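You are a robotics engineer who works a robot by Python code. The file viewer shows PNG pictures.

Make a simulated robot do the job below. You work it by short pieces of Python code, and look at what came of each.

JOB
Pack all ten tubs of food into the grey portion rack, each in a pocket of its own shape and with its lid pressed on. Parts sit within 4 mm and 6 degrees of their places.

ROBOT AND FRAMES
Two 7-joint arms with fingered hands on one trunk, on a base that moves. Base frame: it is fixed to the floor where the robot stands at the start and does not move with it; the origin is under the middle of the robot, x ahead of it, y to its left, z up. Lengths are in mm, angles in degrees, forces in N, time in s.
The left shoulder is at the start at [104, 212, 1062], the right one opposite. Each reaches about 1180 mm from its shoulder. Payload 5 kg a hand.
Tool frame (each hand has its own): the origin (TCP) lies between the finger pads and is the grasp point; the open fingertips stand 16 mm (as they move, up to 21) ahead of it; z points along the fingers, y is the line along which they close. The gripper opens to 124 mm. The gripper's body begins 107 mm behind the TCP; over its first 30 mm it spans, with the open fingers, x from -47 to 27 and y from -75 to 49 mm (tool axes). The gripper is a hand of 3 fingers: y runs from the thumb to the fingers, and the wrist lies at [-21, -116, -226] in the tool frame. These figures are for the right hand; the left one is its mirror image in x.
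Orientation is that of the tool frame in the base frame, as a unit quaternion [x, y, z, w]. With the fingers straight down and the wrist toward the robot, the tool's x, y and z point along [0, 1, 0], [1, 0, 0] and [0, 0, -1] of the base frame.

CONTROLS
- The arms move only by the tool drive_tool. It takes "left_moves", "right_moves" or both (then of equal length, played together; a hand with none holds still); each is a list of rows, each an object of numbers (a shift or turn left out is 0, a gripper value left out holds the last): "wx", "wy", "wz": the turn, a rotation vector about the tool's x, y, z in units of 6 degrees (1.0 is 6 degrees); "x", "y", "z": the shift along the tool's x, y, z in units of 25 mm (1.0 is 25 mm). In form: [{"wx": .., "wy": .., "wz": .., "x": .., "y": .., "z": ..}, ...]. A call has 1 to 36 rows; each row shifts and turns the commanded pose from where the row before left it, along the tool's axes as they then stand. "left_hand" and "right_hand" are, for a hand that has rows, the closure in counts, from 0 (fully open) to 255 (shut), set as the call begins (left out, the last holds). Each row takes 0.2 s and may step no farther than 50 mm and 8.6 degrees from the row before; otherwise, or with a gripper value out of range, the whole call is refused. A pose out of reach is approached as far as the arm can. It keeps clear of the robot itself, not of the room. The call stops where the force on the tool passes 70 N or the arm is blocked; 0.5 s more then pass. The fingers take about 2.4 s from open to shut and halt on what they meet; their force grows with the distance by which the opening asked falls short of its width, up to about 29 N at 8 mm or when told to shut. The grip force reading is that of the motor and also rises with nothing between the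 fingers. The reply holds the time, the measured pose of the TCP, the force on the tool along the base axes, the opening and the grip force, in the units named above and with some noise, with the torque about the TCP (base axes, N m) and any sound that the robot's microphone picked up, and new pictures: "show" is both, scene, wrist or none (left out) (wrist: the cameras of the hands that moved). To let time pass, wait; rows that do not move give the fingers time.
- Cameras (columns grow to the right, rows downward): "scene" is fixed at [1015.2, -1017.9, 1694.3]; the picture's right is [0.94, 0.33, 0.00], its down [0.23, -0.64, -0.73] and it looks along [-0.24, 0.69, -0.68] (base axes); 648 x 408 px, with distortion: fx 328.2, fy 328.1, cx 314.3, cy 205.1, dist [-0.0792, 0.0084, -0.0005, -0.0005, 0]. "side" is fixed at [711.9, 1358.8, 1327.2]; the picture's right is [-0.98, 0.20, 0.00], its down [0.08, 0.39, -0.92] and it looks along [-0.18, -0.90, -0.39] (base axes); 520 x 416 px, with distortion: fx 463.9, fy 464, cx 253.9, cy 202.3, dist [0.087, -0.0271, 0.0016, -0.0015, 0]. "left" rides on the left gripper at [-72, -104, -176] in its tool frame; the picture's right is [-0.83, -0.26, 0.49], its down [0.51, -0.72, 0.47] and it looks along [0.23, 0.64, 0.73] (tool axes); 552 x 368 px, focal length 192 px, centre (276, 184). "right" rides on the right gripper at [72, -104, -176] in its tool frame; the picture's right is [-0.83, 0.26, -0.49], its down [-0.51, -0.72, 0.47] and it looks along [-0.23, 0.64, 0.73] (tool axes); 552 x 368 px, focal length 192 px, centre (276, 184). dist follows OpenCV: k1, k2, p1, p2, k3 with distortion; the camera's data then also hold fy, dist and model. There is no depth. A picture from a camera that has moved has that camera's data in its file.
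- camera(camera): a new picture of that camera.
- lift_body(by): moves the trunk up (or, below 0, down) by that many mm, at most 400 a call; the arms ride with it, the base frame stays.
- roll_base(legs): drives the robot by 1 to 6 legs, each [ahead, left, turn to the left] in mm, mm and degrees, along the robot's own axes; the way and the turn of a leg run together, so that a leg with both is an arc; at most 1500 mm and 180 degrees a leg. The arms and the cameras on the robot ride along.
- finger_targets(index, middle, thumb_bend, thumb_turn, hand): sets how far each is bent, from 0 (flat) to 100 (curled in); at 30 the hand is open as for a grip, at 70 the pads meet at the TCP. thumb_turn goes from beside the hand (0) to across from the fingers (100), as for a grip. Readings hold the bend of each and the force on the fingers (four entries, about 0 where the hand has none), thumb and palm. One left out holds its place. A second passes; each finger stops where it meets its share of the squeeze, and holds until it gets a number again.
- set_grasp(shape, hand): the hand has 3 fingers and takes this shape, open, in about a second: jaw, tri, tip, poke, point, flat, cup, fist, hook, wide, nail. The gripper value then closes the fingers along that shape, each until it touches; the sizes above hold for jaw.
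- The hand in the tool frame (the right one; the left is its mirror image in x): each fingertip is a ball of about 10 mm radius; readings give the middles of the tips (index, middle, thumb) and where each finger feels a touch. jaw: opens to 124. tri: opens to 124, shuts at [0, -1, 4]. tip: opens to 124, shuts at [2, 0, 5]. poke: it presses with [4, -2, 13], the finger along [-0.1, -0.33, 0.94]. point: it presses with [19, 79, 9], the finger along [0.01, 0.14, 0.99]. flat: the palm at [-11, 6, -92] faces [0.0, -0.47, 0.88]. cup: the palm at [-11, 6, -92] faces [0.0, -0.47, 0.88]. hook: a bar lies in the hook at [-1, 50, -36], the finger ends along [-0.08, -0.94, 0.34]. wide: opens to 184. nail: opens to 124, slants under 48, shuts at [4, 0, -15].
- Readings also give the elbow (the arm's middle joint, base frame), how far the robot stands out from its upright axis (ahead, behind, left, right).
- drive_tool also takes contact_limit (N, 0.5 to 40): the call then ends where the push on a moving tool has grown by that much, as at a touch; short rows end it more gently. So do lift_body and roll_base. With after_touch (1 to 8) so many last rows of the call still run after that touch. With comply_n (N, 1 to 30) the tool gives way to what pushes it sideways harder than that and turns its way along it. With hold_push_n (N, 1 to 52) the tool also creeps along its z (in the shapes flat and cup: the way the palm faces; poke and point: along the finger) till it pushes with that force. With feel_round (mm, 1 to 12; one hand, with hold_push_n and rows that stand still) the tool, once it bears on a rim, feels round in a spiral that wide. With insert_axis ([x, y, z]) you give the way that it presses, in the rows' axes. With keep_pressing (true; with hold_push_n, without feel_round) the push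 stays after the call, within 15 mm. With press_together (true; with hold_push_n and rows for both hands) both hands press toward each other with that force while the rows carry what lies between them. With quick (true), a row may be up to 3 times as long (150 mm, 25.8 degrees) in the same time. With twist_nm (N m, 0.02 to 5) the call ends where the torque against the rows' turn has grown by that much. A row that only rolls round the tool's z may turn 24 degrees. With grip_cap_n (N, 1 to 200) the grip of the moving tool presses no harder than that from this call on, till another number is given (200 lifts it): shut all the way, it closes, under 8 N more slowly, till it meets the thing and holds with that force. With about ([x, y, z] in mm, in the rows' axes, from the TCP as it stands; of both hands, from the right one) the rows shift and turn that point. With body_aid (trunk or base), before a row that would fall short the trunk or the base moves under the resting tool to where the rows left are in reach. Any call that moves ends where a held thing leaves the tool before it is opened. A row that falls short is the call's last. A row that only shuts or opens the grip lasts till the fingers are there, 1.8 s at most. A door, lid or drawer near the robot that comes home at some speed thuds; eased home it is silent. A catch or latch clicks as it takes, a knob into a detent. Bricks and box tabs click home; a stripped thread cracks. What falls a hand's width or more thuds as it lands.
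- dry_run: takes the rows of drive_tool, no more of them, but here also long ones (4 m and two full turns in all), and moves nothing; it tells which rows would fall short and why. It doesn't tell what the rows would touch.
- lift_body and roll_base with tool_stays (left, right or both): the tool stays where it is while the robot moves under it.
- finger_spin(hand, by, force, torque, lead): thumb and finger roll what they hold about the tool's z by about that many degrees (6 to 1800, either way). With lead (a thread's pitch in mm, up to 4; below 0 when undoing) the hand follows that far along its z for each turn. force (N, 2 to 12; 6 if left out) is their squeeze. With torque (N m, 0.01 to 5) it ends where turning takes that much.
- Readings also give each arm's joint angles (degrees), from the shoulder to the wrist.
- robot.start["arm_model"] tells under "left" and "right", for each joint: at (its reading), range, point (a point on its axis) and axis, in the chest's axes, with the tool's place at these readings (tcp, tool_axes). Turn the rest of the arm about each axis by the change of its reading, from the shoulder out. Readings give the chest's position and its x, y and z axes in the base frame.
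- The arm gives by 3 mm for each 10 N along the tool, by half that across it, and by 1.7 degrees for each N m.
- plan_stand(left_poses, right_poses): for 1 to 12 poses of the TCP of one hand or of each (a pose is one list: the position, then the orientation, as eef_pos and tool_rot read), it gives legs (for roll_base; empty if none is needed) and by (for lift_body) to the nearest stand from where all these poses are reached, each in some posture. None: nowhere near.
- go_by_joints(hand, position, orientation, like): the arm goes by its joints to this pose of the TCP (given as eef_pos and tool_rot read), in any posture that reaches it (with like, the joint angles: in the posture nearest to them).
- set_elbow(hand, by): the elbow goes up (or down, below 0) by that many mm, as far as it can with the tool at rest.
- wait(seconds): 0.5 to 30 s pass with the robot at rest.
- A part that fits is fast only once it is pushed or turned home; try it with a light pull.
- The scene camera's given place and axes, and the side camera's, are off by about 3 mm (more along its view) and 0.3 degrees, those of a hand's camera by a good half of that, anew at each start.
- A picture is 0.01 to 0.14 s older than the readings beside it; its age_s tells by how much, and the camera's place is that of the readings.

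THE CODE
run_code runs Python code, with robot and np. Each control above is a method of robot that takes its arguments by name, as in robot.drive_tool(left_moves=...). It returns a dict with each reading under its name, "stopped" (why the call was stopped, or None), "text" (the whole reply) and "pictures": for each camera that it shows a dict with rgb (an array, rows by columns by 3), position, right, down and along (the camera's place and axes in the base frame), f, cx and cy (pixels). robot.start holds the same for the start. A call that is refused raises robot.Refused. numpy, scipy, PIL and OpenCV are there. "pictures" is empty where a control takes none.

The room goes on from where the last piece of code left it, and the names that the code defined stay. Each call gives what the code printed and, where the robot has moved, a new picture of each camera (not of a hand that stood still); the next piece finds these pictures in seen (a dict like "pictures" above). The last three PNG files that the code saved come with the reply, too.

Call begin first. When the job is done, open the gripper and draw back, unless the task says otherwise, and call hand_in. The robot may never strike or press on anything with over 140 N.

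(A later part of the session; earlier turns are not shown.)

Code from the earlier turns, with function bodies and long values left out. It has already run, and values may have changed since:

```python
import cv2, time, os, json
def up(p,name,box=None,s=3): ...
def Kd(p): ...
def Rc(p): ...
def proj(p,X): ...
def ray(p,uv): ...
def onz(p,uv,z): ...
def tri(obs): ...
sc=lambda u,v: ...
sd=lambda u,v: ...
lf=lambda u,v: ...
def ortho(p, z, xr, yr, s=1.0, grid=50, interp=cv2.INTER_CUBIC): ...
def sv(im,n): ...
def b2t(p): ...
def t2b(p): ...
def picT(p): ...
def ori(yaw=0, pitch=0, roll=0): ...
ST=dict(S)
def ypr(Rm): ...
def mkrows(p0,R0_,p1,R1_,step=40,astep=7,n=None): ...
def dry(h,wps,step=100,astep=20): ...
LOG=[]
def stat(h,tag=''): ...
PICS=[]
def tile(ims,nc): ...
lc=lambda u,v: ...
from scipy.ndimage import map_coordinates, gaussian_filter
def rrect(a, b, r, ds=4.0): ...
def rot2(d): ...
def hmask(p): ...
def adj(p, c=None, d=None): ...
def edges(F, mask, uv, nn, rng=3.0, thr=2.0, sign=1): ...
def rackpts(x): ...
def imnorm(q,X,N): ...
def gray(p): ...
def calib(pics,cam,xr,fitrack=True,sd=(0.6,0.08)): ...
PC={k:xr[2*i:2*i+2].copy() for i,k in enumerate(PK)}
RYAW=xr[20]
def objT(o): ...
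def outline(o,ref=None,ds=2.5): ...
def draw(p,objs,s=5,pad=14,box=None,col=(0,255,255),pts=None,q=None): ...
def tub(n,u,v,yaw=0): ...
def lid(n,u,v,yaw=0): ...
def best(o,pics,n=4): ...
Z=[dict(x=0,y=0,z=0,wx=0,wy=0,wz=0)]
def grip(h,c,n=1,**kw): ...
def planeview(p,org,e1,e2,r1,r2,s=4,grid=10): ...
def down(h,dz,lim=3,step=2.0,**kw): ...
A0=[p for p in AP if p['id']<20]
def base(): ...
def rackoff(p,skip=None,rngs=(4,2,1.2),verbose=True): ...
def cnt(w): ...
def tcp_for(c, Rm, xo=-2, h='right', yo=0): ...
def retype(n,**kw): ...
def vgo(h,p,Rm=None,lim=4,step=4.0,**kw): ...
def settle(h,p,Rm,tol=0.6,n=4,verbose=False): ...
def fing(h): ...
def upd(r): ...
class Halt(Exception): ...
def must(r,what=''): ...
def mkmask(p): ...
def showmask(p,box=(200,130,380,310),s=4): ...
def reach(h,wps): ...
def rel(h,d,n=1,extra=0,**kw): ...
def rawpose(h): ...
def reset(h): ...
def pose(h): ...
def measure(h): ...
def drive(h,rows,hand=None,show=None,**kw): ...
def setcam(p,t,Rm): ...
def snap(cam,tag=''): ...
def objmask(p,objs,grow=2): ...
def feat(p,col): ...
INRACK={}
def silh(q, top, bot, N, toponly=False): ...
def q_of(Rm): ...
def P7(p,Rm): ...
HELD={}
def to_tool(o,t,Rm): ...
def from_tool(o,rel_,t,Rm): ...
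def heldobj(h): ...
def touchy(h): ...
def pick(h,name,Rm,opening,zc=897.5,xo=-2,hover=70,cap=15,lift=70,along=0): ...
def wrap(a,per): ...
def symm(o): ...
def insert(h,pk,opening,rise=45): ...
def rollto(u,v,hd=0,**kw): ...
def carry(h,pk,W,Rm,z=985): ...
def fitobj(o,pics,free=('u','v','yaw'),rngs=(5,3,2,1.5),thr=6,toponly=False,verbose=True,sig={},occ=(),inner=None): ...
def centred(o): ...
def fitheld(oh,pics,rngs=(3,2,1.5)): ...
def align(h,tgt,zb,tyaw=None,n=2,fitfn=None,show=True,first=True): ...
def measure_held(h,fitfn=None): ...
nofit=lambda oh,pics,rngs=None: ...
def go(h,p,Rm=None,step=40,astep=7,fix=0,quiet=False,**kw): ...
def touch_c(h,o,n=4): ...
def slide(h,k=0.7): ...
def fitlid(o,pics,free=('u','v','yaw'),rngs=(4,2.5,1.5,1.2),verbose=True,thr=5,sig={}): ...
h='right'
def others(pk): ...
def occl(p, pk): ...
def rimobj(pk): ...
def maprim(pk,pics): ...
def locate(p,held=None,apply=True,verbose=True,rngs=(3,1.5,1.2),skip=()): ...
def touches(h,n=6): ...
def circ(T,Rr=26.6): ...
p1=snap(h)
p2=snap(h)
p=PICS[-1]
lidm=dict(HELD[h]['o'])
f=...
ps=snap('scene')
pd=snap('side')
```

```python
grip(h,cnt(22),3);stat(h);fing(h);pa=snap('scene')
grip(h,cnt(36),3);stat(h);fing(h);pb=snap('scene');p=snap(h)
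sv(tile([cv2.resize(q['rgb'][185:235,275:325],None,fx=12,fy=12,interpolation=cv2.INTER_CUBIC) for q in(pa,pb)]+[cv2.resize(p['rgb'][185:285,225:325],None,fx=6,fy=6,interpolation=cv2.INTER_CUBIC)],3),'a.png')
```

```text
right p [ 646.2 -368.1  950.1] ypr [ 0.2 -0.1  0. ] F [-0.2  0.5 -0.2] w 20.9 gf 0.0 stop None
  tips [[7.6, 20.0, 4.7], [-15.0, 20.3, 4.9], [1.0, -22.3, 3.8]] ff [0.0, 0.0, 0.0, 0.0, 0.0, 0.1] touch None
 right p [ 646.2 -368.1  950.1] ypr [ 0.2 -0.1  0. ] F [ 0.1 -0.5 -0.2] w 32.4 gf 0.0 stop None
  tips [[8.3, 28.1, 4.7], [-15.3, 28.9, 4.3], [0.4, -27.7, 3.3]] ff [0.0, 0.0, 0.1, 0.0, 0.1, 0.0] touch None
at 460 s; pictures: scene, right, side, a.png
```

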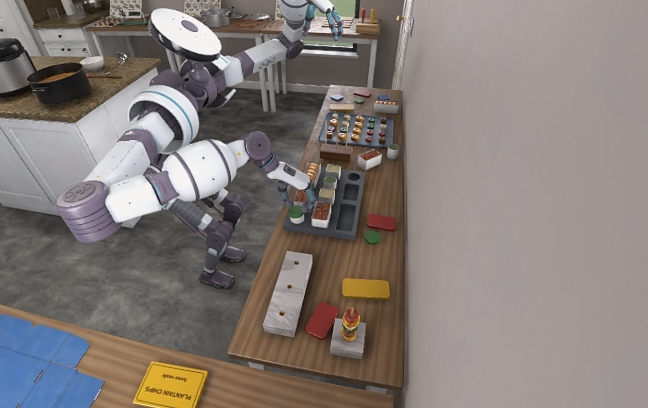

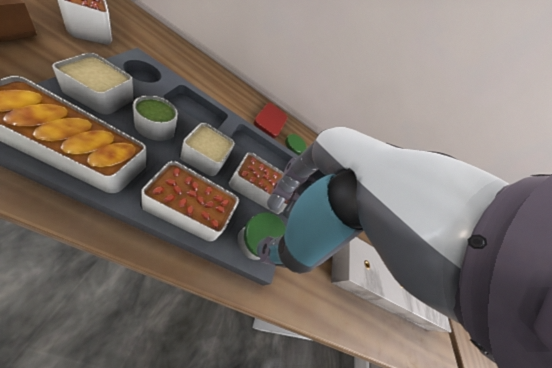

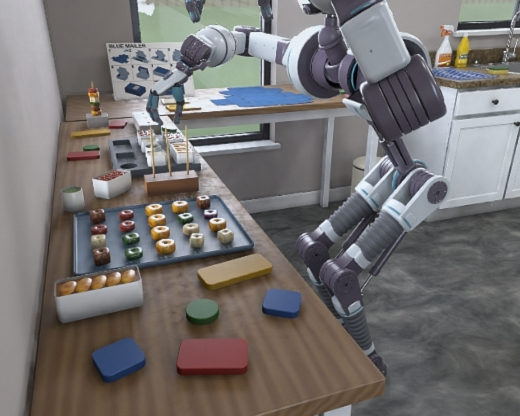

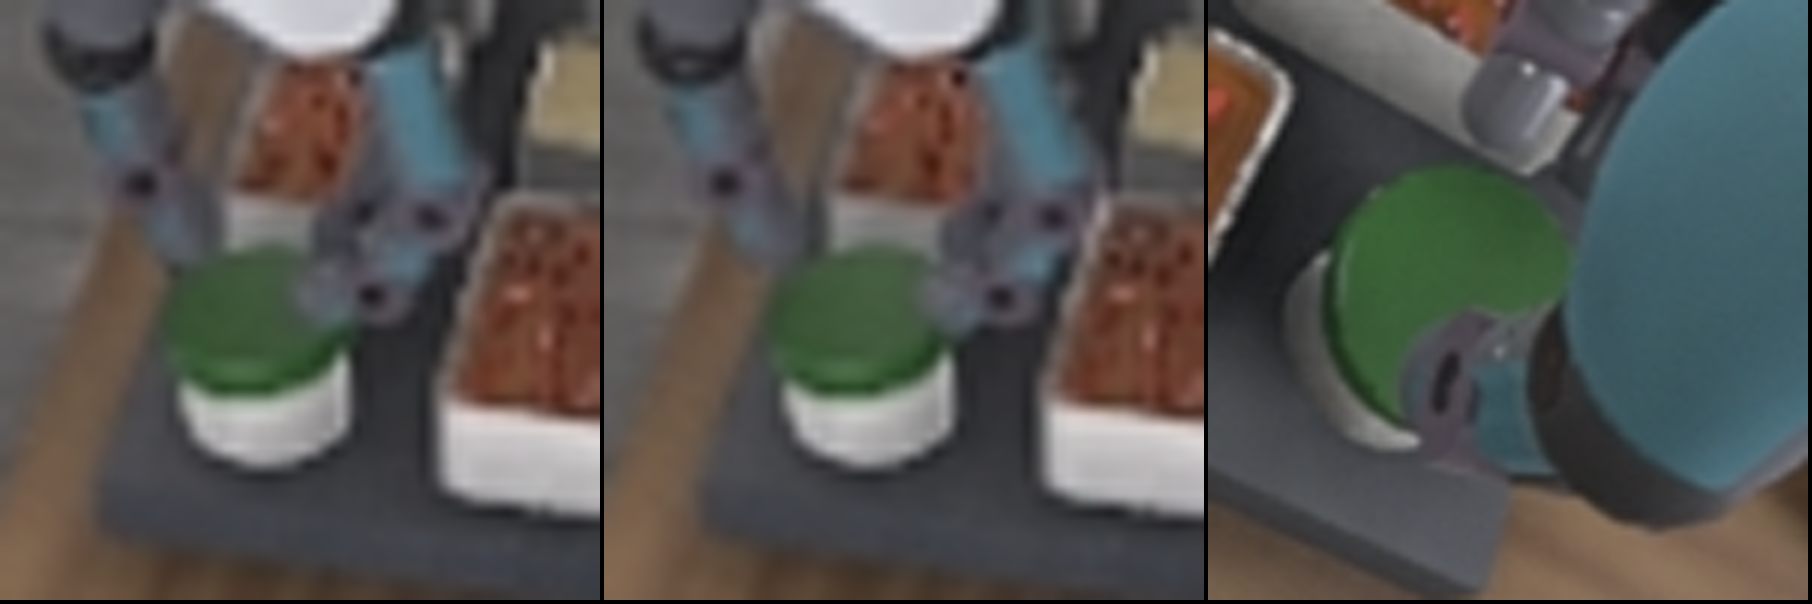

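```python
lidm=HELD.pop(h)['o'];reset(h)
must(go(h,pose(h)[0]+[0,0,30],step=10));MP=[]
for q,Q in [((640,-450,965),ori(0)),((720,-440,965),ori(40)),((720,-330,975),ori(80)),((590,-380,975),ori(-20,-15))]:
    must(go(h,q,Q,quiet=True));p=snap(h);locate(p,skip=('r3',));MP.append(p)
def lidstate(pk,lm,pics,z=927,show=True):
    o=dict(lm,u=INRACK[pk]['u'],v=INRACK[pk]['v'],yaw=INRACK[pk]['yaw'],z0=z-12,h=12,tx=0,ty=0)
    f=fitlid(o,pics,free=('u','v','yaw','z0','tx','ty'),rngs=(4,2.5,1.5,1.2),verbose=False)
    c=objT(f)[1]+objT(f)[0]@[0,0,12]
    print(pk,'lid top z %.1f'%c[2],'off tub',np.round(c[:2]-[INRACK[pk]['u'],INRACK[pk]['v']],1),'off pocket',np.round(c[:2]-PC[pk],1),'yaw %.1f tilt %.1f %.1f n %d med %.2f'%(f['yaw']-RYAW,f['tx'],f['ty'],f['n'],f['med']))
    if show: sv(tile([draw(p,f,-440,16) for p in pics]+[draw(p,f,-440,16,col=None) for p in pics],len(pics)),'a.png')
    return f
_draw=draw
def draw(p,objs,s=5,pad=14,box=None,col=(0,255,255),pts=None,q=None):
    if col is not None: return _draw(p,objs,s,pad,box,col,pts,q)
    q=adj(p);objs=objs if isinstance(objs,list) else [objs];A=np.vstack([proj(q,np.vstack(outline(o)[:2])) for o in objs])
    lo=np.floor(A.min(0)-pad).astype(int);hi=np.ceil(A.max(0)+pad).astype(int);H,W=p['rgb'].shape[:2];box=(max(lo[0],0),max(lo[1],0),min(hi[0],W),min(hi[1],H))
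    if box[2]-box[0]<6 or box[3]-box[1]<6: return np.zeros((10,10,3),np.uint8)
    if s<0: s=-s/max(box[2]-box[0],box[3]-box[1])
    return cv2.resize(np.ascontiguousarray(p['rgb'][box[1]:box[3],box[0]:box[2]]),None,fx=s,fy=s,interpolation=cv2.INTER_CUBIC)
f=lidstate('r3',lidm,MP,z=923)
```

```text
right p [ 645.7 -368.5  979.1] ypr [ 0.2 -0.1  0.1] F [0.  0.8 1. ] w 32.4 gf 0.1 stop None
  locate d [-0.79 -0.36 -1.96  0.2   0.01  0.09] n [172, 112, 349] med 0.10
  locate d [-0.09 -1.95 -0.83 -0.05 -0.08 -0.09] n [182, 61, 360] med 0.12
  locate d [-0.04  0.49 -0.88 -0.08  0.04  0.1 ] n [53, 91, 349] med 0.14
  >> ['right hand out of reach, approached as far as the arm can: row 12 (row 12: joint 4 at its end (1 is at the shoulder); short by 3.0 mm and 2.0 degrees)']
  locate d [-0.77 -0.36 -1.33  0.13 -0.   -0.05] n [103, 66, 365] med 0.11
r3 lid top z 923.0 off tub [-1.2  0.1] off pocket [-2.4 -0.9] yaw 0.0 tilt 0.1 -9.4 n 225 med 0.20
at 469 s; pictures: scene, right, side, a.png
```

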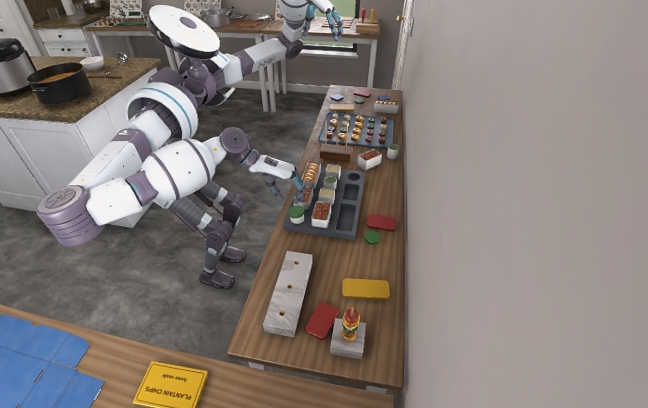

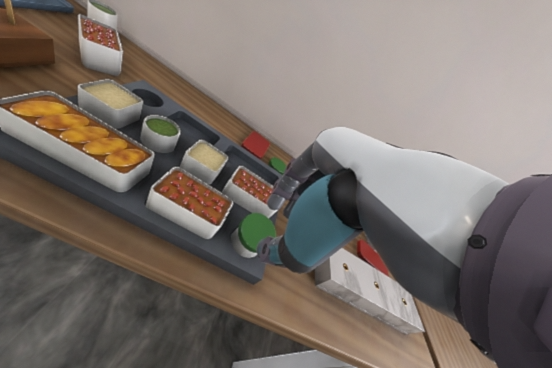

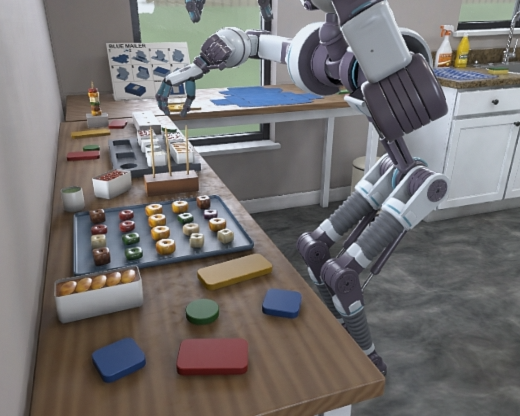

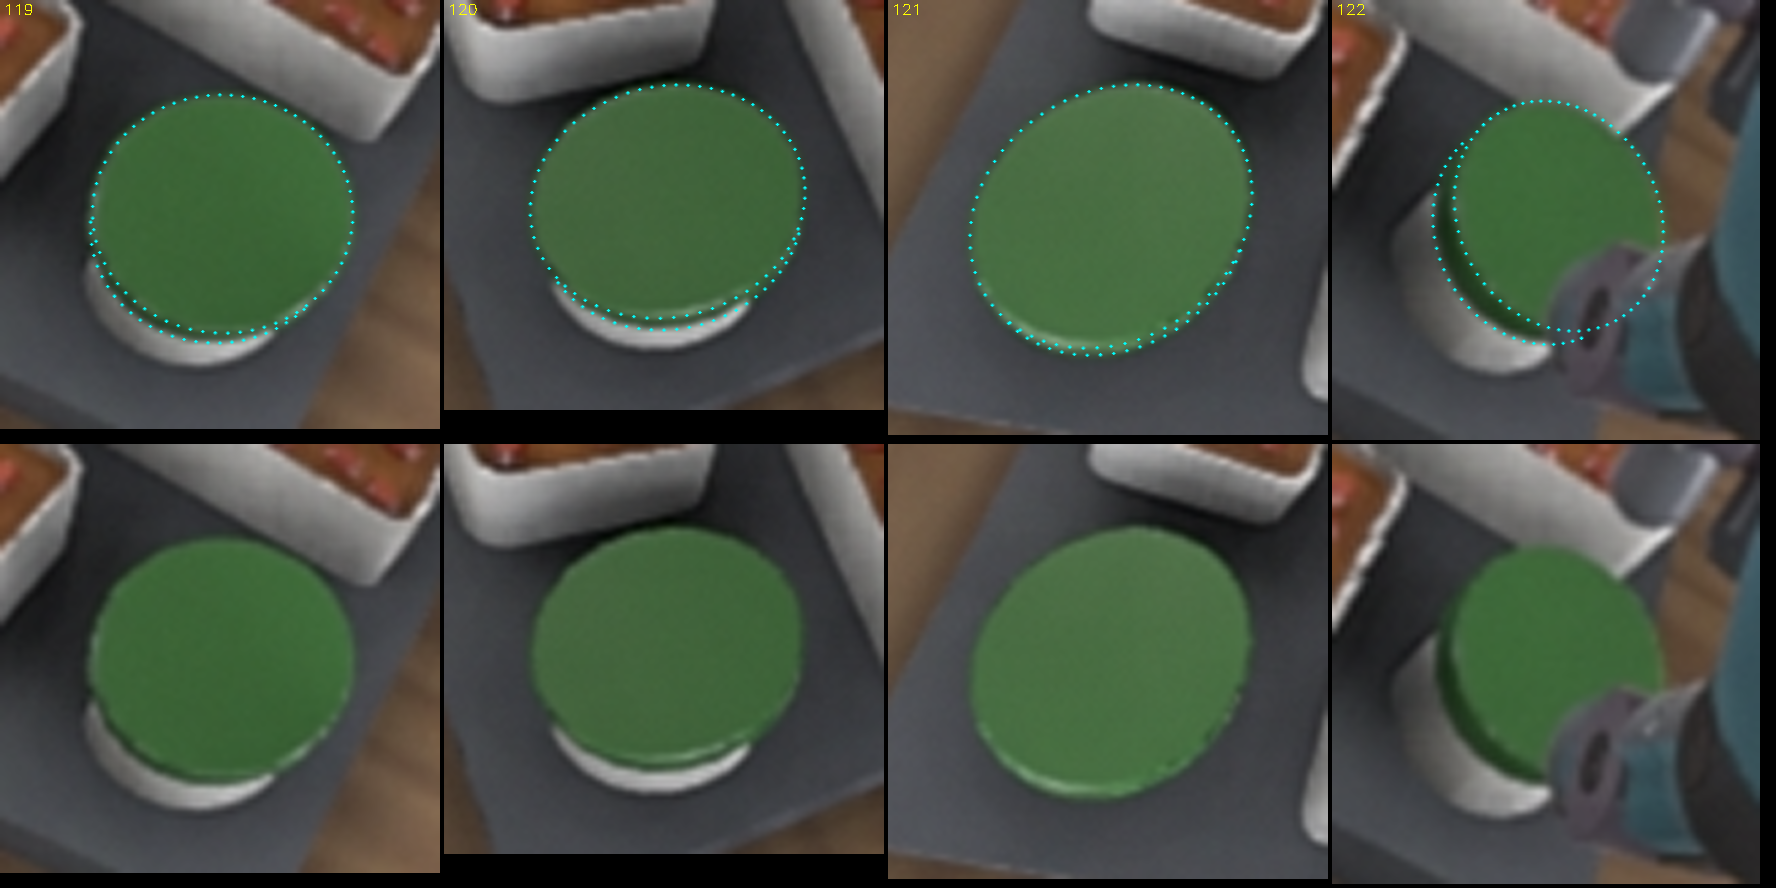

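```python
def shape(h,s):
    r=upd(robot.set_grasp(shape=s,hand=h));measure(h);return r
must(go(h,(650,-380,985),ori(0)));r=shape(h,'poke');print(r['text'])
PK_=np.array([4,-2,13.])
def pokeat(h,pt,Rm): return np.asarray(pt,float)-Rm@PK_
Rm=ori(0);c=np.array([INRACK['r3']['u']+8,INRACK['r3']['v'],936])
must(go(h,pokeat(h,c,Rm),Rm));p=snap(h);locate(p,skip=('r3',));must(go(h,pokeat(h,c,Rm),Rm))
r=vgo(h,pose(h)[0]+[0,0,-20],lim=3,step=1);stat(h);fing(h)
p=snap(h);up(p,'a.png',(200,150,340,300),6)
```

```text
right p [ 650.6 -379.8  984.9] ypr [ 0.1  0.  -0. ] F [ 0.1 -0.6 -0.4] w 32.7 gf 0.0 stop None
clock: 471.8
left_eef_pos: [555.2, 363.3, 1304.4]
left_tool_rot: [0.734, 0.679, 0.0, -0.001]
left_contact_force: [1.2, -0.4, -0.1]
left_torque: [0.01, -0.03, 0.01]
left_grip_width: 124.2
left_grip_force: 0.1
left_shape: jaw
left_bend: [30.0, 30.0, 30.0, 97.0]
left_finger forces: [0.0, 0.1, 0.0, 0.0, 0.0, 0.0]
left_fingertips: [[-9.1, 71.1, 3.9], [15.9, 72.5, 5.2], [-0.1, -71.5, 2.4]]
left_joint angles: [124.7, 60.3, -32.2, 114.6, 90.4, -115.2, 37.1]
left_elbow: [302.0, 619.5, 1175.7]
right_eef_pos: [697.2, -288.3, 986.3]
right_tool_rot: [0.656, 0.755, -0.001, 0.001]
right_contact_force: [-0.5, -1.0, -0.6]
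right_torque: [0.04, 0.0, -0.02]
right_grip_width: 0.0
right_grip_force: 0.0
right_shape: poke
right_bend: [66.0, 90.0, 100.0, 93.0]
right_finger forces: [0.1, 0.0, 0.0, 0.0, 0.1, 0.1]
right_fingertips: [[2.1, 7.1, 6.0], [-13.7, -4.2, -51.4], [15.5, -2.4, -44.0]]
right_joint angles: [-25.0, 99.6, 66.9, 132.7, 69.3, -70.3, 55.9]
right_elbow: [329.0, -686.4, 1186.8]
trunk travel left (down, up): [-333.0, 230.0]
robot x, y, heading: [45.4, -39.8, 8.1]
stands out: [666.0, 288.0, 714.0, 762.0]
chest position: [117.7, -31.0, 1150.3]
chest axes: [[0.8261, 0.1141, -0.5518], [-0.1368, 0.9906, 0.0], [0.5466, 0.0755, 0.834]]
 right p [ 653.2 -376.5  948.4] ypr [-0.  0.  0.] F [ 0.1 -0.2  0.1] w 0.0 gf 0.0 stop None
  locate d [-0.57  0.36 -1.93 -0.08  0.26  0.16] n [148, 69, 350] med 0.11
 right p [ 654.1 -377.3  949.2] ypr [-0.1 -0.1  0. ] F [-0.7  0.4 -0.2] w 0.0 gf 0.1 stop None
 right p [ 654.5 -377.6  943.5] ypr [-0.1 -0.1  0. ] F [0.2 0.5 0.2] w 0.0 gf 0.0 stop stopped in row 13 (right hand): the force on the tool changed by as much as was asked; the commanded pose now lies on the row's line, as far along as the tool got
  tips [[3.9, 1.1, 4.5], [-12.8, -4.2, -56.7], [8.7, -3.5, -50.0]] ff [0.4, 0.0, 0.0, 0.0, 0.1, 0.0] touch [[7.9, 5.8, 15.2], None, None]
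at 477 s; pictures: scene, right, side, a.png
```

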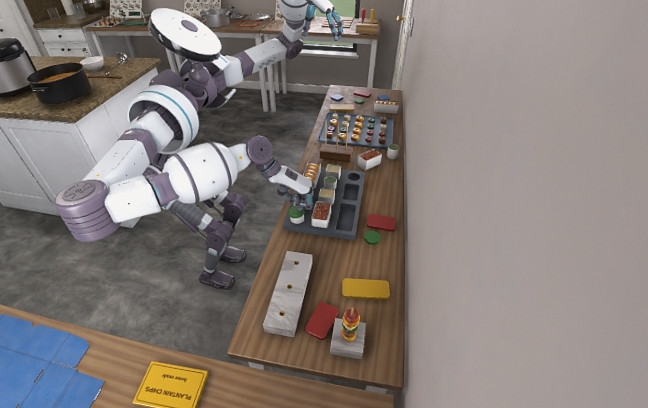

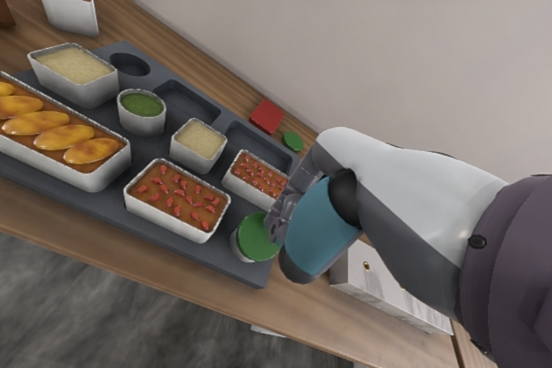

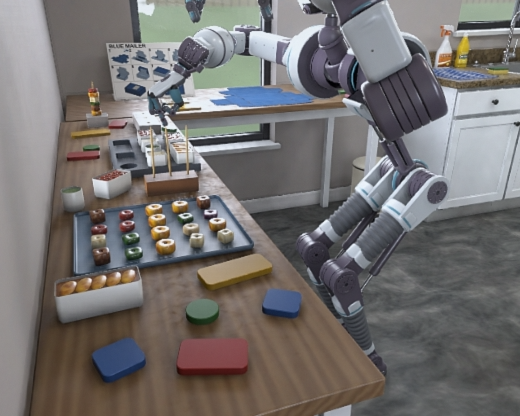

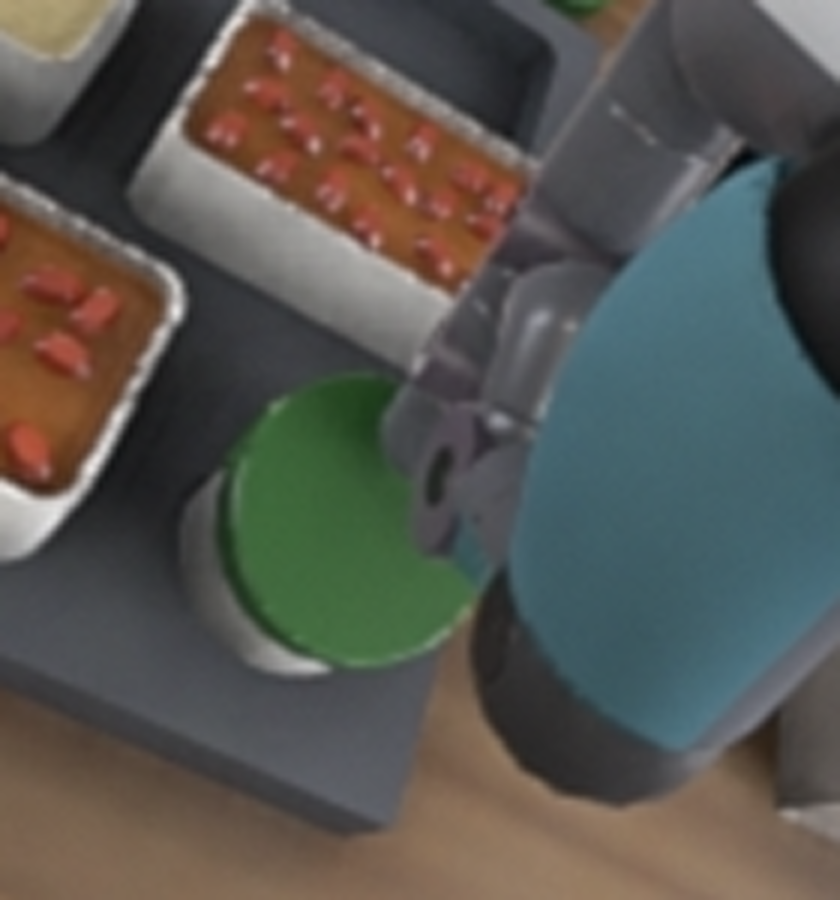

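```python
def ramp(h,fmax=30,step=1.5,nmax=14):
    out=[]
    for i in range(nmax):
        r=drive(h,mkrows(*pose(h),pose(h)[0]+[0,0,-step],pose(h)[1],n=1)+Z*2);F=b2t(ST[h+'_contact_force']);t,Rm=rawpose(h);T=ST.get(h+'_touch');T=[x for x in (T or []) if x]
        print('  z %.1f'%t[2],'F',np.round(F,1),'touch',[np.round(t+Rm@x,1) for x in T],'ff',ST[h+'_finger forces'][:2])
        if F[2]>fmax or np.hypot(F[0],F[1])>12 or r['stopped']: break
ramp(h,28)
p=snap(h);ps=snap('scene');sv(tile([cv2.resize(ps['rgb'][185:235,275:325],None,fx=12,fy=12,interpolation=cv2.INTER_CUBIC),cv2.resize(p['rgb'][185:285,215:315],None,fx=6,fy=6,interpolation=cv2.INTER_CUBIC)],2),'a.png')
```

```text
z 941.9 F [0.  0.  2.6] touch [array([ 659.3, -369.8,  926.4])] ff [2.7, 0.1]
  z 939.8 F [0.4 0.2 2.2] touch [array([ 657.4, -370.2,  927.3])] ff [2.3, 0.1]
  z 938.8 F [0.8 0.3 3.9] touch [array([ 654.8, -370.3,  925.8])] ff [3.7, 0.0]
  z 936.1 F [ 0.7 -1.4  1. ] touch [array([ 646. , -368.9,  925.2])] ff [0.9, 0.1]
  z 934.4 F [ 0.2 -0.8  2.5] touch [array([ 646. , -369.5,  923.1])] ff [2.3, 0.0]
  z 935.3 F [-2.3  0.3  7.8] touch [array([ 647.7, -368.5,  922.7])] ff [7.9, 0.0]
  z 935.0 F [ 0.1 -0.3  8.3] touch [array([ 647.7, -368.6,  924.1])] ff [7.7, 0.1]
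  z 935.9 F [ 1.4 -1.7 12.4] touch [array([ 646.1, -367.5,  924.6])] ff [11.8, 0.0]
  z 934.8 F [ 3.3 -1.6 15.3] touch [array([ 646.8, -367.5,  925. ])] ff [13.8, 0.1]
  z 933.2 F [ 0.5 -0.2 14.9] touch [array([ 642.1, -366.7,  924.7])] ff [13.8, 0.0]
  z 932.9 F [-1.7 -0.4 15.2] touch [array([ 643.5, -366.2,  924.8])] ff [14.6, 0.0]
  z 932.8 F [-2.  -0.2 19. ] touch [array([ 643.6, -365.7,  925.2])] ff [18.6, 0.1]
  z 932.6 F [-1.8 -1.8 20.4] touch [array([ 642.6, -365.7,  924.8])] ff [21.1, 0.1]
  z 931.3 F [-0.1 -1.7 22.7] touch [array([ 642.1, -366.3,  924. ])] ff [22.3, 0.1]
at 490 s; pictures: scene, right, side, a.png
```

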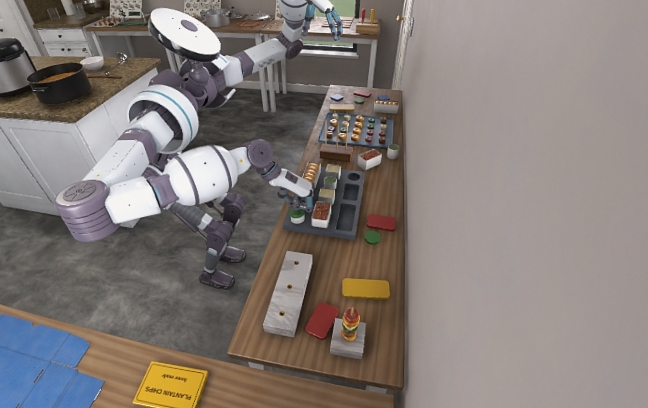

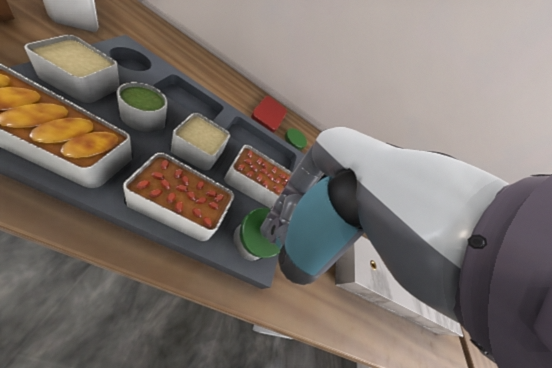

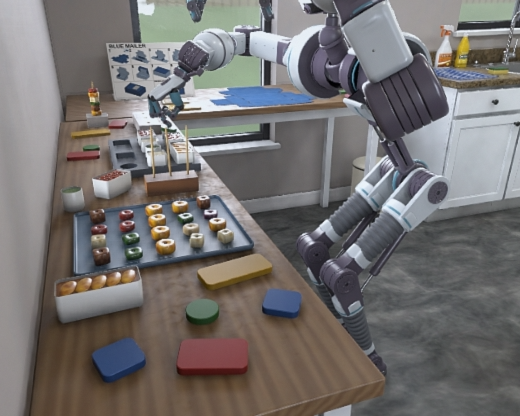

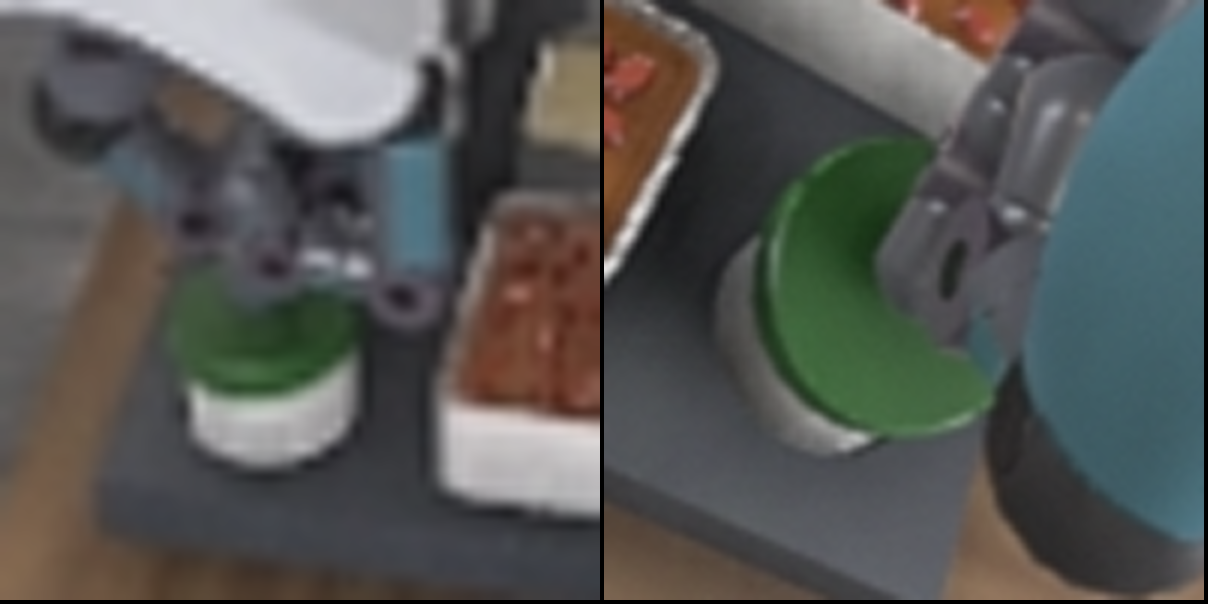

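```python
reset(h);rel(h,(0,0,20),n=8);rel(h,(0,0,35),n=3);reset(h);shape(h,'jaw');grip(h,cnt(70),1);MP=[]
for q,Q in [((660,-470,965),ori(0)),((740,-440,965),ori(40)),((660,-450,960),ori(90,-20)),((720,-330,975),ori(80))]:
    reach(h,[(q,Q)]);must(go(h,q,Q,quiet=True));p=snap(h);locate(p,skip=('r3',));MP.append(p)
f=lidstate('r3',lidm,MP,z=923)
up(MP[2],'b.png',(200,150,340,300),8)
```

```text
locate d [-0.26 -1.63 -0.37 -0.02 -0.09  0.14] n [207, 115, 289] med 0.09
  locate d [ 0.06 -1.46 -0.33  0.15  0.07 -0.06] n [201, 136, 365] med 0.12
  locate d [-0.92 -0.73 -1.12 -0.18  0.11  0.18] n [11, 2, 95] med 0.15
  locate d [-0.17  0.26 -0.83 -0.14  0.05 -0.09] n [39, 87, 359] med 0.15
r3 lid top z 922.2 off tub [ 1.3 -0.4] off pocket [ 0.1 -1.4] yaw 0.0 tilt 11.9 -9.1 n 211 med 0.19
at 503 s; pictures: scene, right, side, a.png, b.png
```

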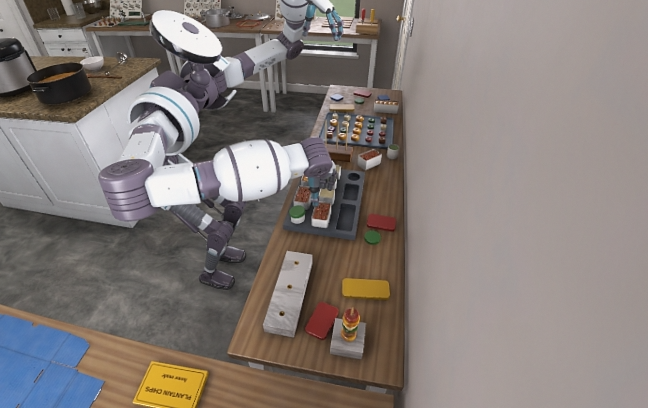

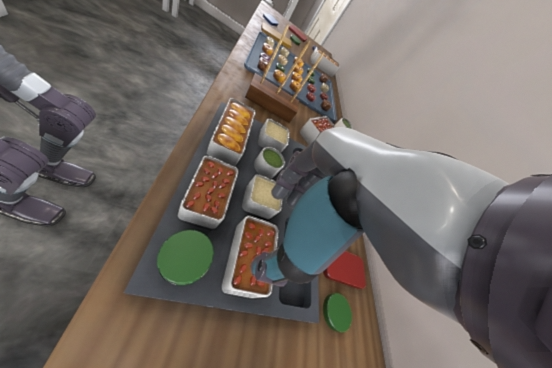

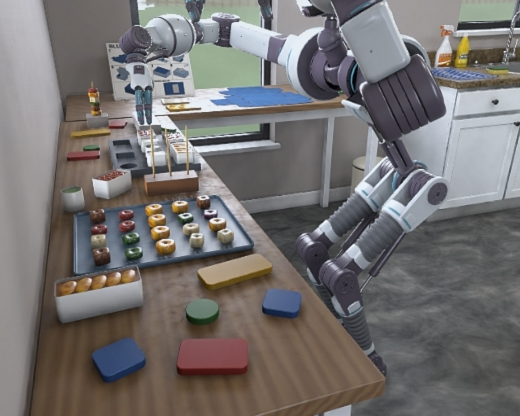

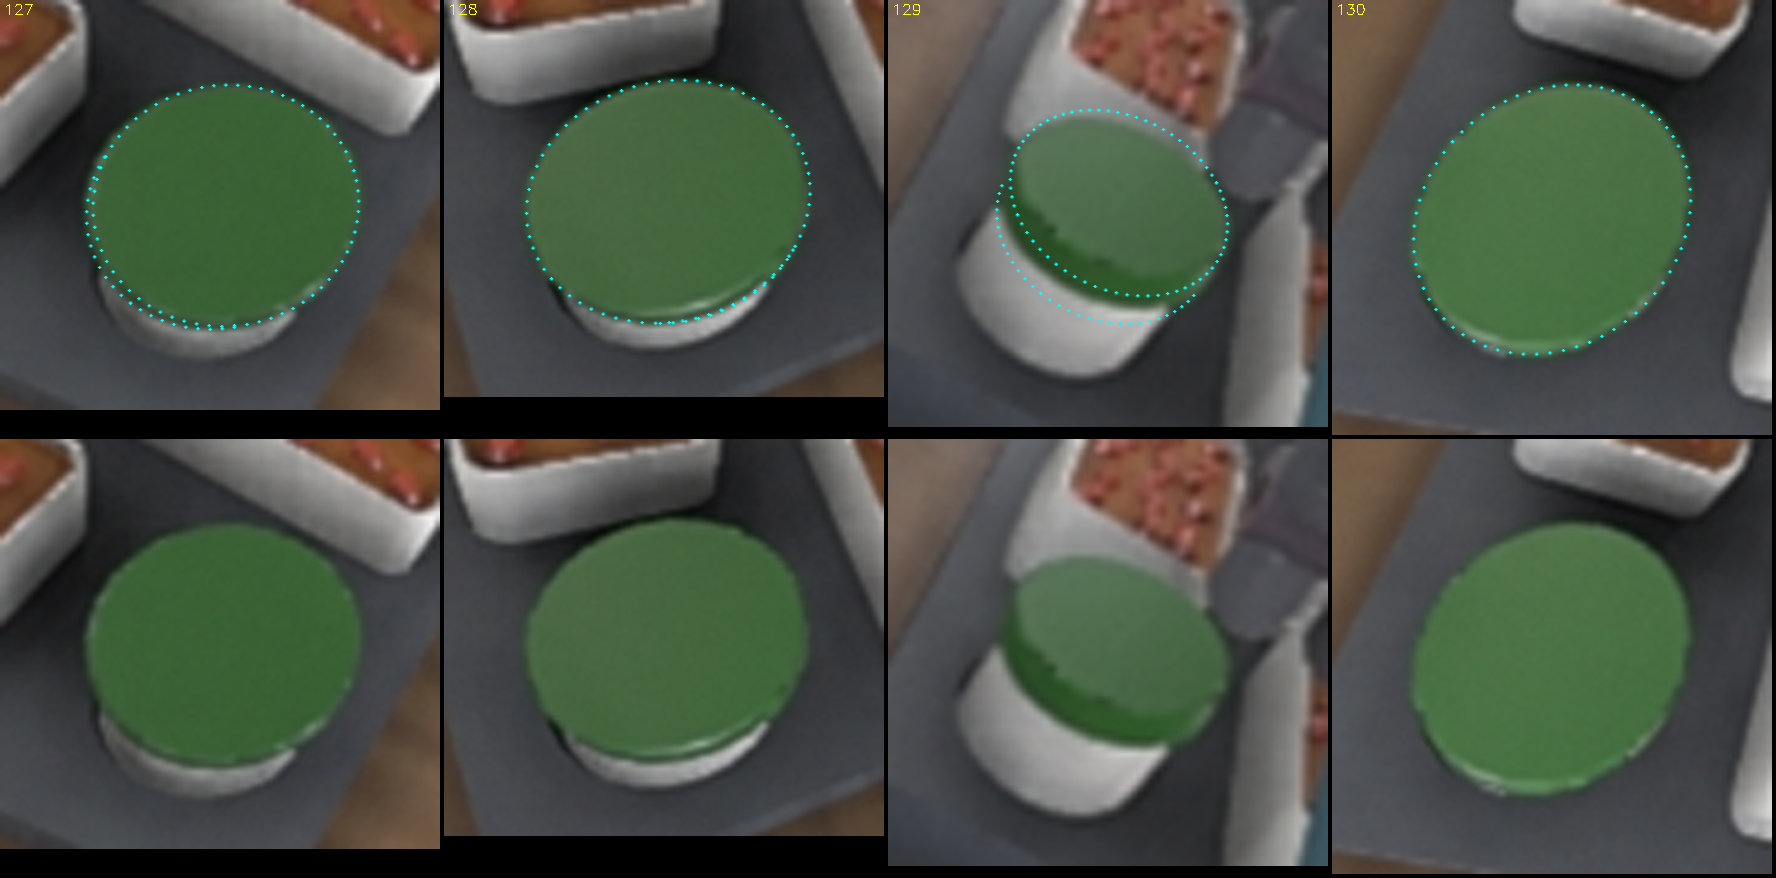

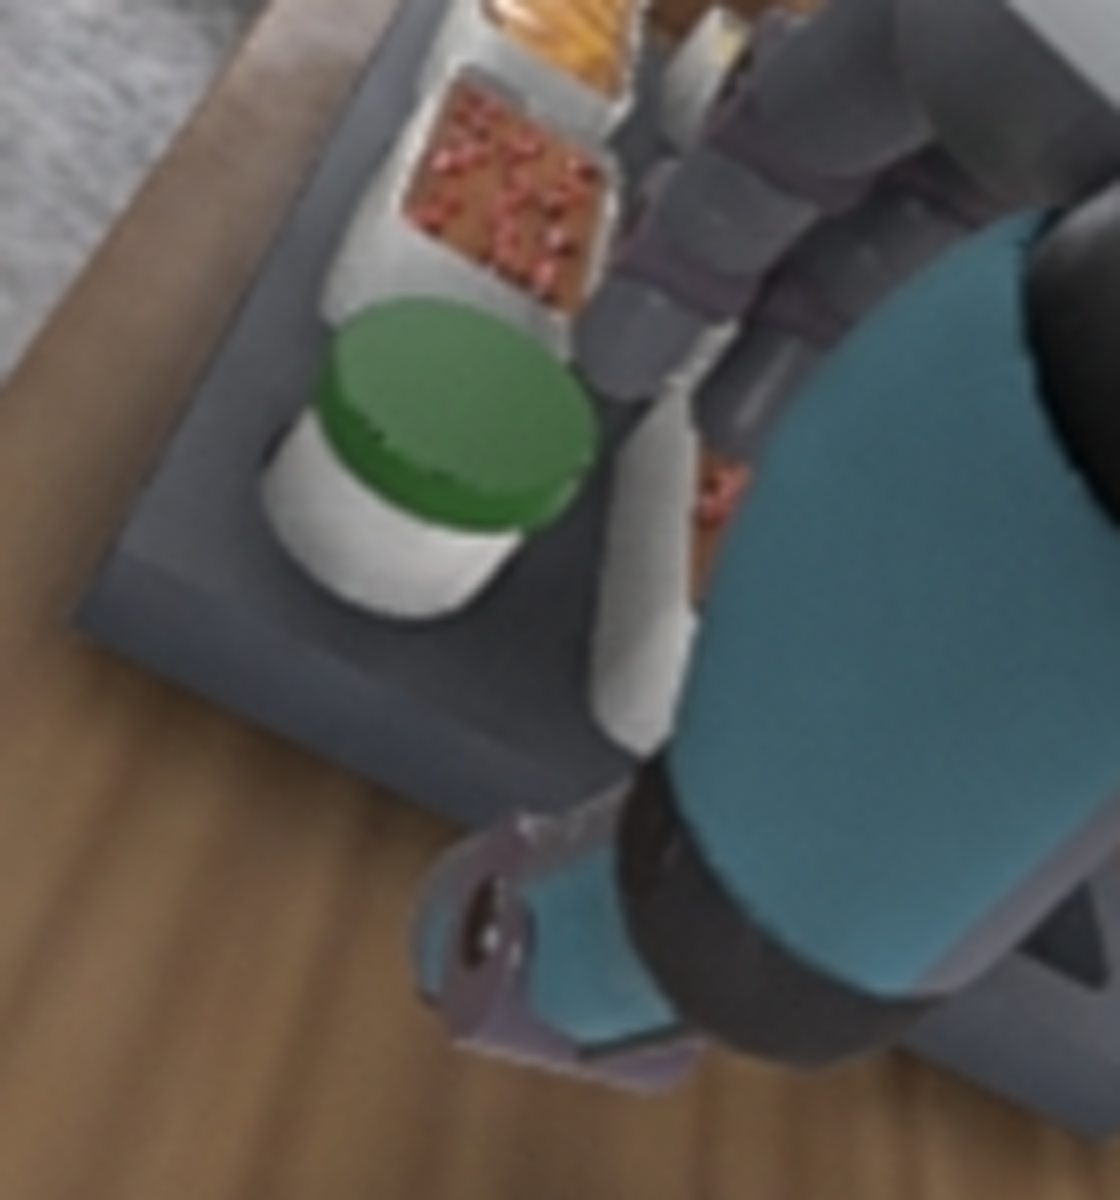

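```python
_feat2=feat
def feat(p,col):
    if col[0]=='N':
        if col not in p:
            im=p['rgb'].astype(float)/255;im=im**1.0;r,g,b=im[...,0],im[...,1],im[...,2];s=r+g+b+0.12
            F={'Ngreen':(g-(r+b)/2)/s*3,'Nred':(r-g)/s*1.5,'Nyellow':((r+g)/2-b)/s*2,'Nblue':(b-r)/s*2.5}[col]
            p[col]=gaussian_filter(F*150,0.5)
        return p[col]
    return _feat2(p,col)
def lidfit2(o,pics,free=('u','v','yaw','z0','tx','ty'),rngs=(4,2.5,1.5,1.2),verbose=True,**kw):
    f=fitobj(dict(o,col='N'+o['col']),pics,free=free,rngs=rngs,verbose=verbose,**kw);f['col']=o['col'];return f
# calibrate on the lid lying on the table
f0=lidfit2(dict(lidm,u=785,v=-608,z0=860.5,h=12,tx=0,ty=0),best(dict(lidm,u=785,v=-608,z0=860.5),A0,8),free=('u','v','z0','h','a'))
f0=lidfit2(dict(lidm,u=785,v=-608,z0=860.5,h=12,tx=0,ty=0),best(dict(lidm,u=785,v=-608,z0=860.5),A0,8),free=('u','v','h','a'))
ims=[]
for pics in (PICS[119:123],MP):
    f=lidfit2(dict(lidm,u=644,v=-373,z0=913,h=f0['h'],a=f0['a'],b=f0['a'],r=f0['a']/2,tx=0,ty=0),pics);ims+=[draw(p,f,-440,16) for p in pics]
sv(tile(ims,4),'a.png')
```

```text
fit Lr2 {'u': 785.0, 'v': -608.2, 'z0': 864.1, 'h': 7.3, 'a': 54.1} n 535 med px 0.27
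  fit Lr2 {'u': 785.6, 'v': -609.0, 'h': 11.2, 'a': 52.3} n 519 med px 0.30
  fit Lr2 {'u': 644.0, 'v': -371.5, 'z0': 914.8, 'tx': 0.1, 'ty': -8.1} n 164 med px 0.33
  fit Lr2 {'u': 645.3, 'v': -372.6, 'z0': 916.7, 'tx': 9.4, 'ty': -5.6} n 186 med px 0.33
at 503 s; pictures: a.png
```

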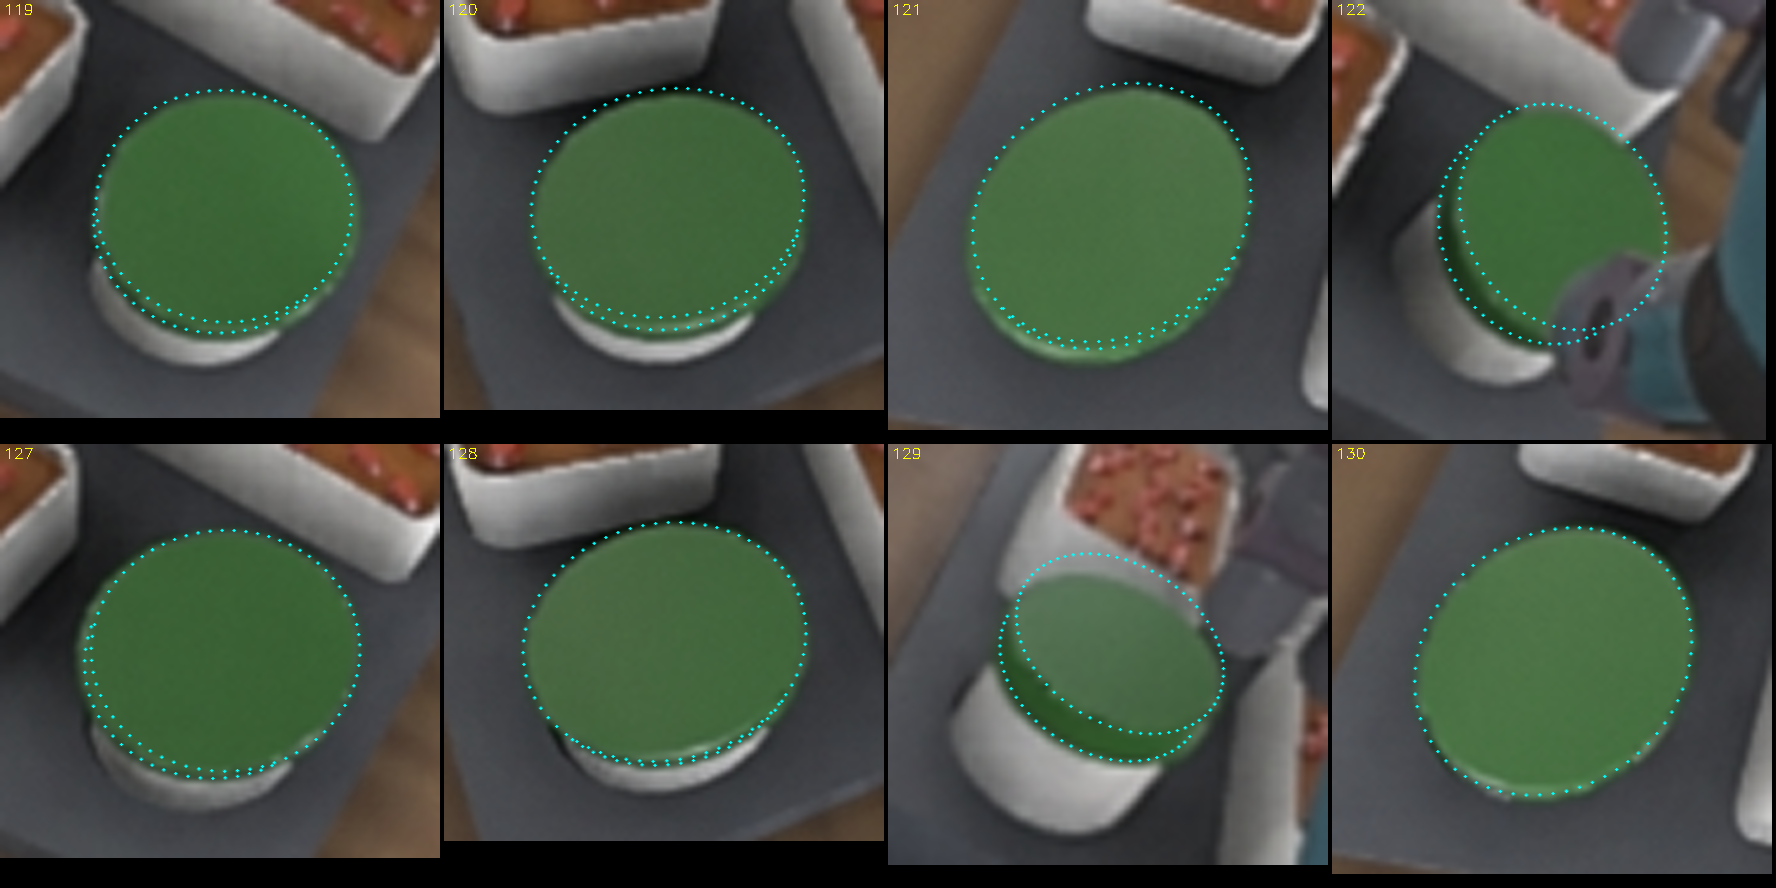

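```python
def feat(p,col):
    if col[0]=='N':
        key='M'+col
        if key not in p:
            im=p['rgb'].astype(float);r,g,b=im[...,0],im[...,1],im[...,2]
            F={'Ngreen':np.clip(g-np.maximum(r,b),0,22)/22,'Nred':np.clip((r-g)/(r+25)-0.25,0,0.22)/0.22,'Nyellow':np.clip((g-b)/(g+25)-0.3,0,0.25)/0.25,'Nblue':np.clip((b-r)/(b+25)-0.18,0,0.22)/0.22}[col]
            p[key]=gaussian_filter(F*60,0.6)
        return p[key]
    return _feat2(p,col)
ims=[]
for pics in (PICS[119:123],MP):
  for z0 in (909,915):
    f=lidfit2(dict(lidm,u=644,v=-373,z0=z0,h=12,tx=0,ty=0),pics,free=('u','v','z0','tx','ty','h','a'),sig=dict(h=1,a=1))
  ims+=[draw(p,f,-440,16) for p in pics]
sv(tile(ims,4),'a.png')
```

```text
fit Lr2 {'u': 644.3, 'v': -373.1, 'z0': 913.6, 'tx': -0.6, 'ty': -7.1, 'h': 10.8, 'a': 55.0} n 265 med px 0.17
  fit Lr2 {'u': 644.3, 'v': -373.1, 'z0': 913.6, 'tx': -0.7, 'ty': -7.1, 'h': 10.7, 'a': 55.0} n 265 med px 0.17
  fit Lr2 {'u': 646.9, 'v': -372.4, 'z0': 912.9, 'tx': 0.5, 'ty': -10.2, 'h': 11.2, 'a': 54.9} n 278 med px 0.21
  fit Lr2 {'u': 646.9, 'v': -372.4, 'z0': 912.9, 'tx': 0.5, 'ty': -10.2, 'h': 11.2, 'a': 54.9} n 278 med px 0.21
at 503 s; pictures: a.png
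```

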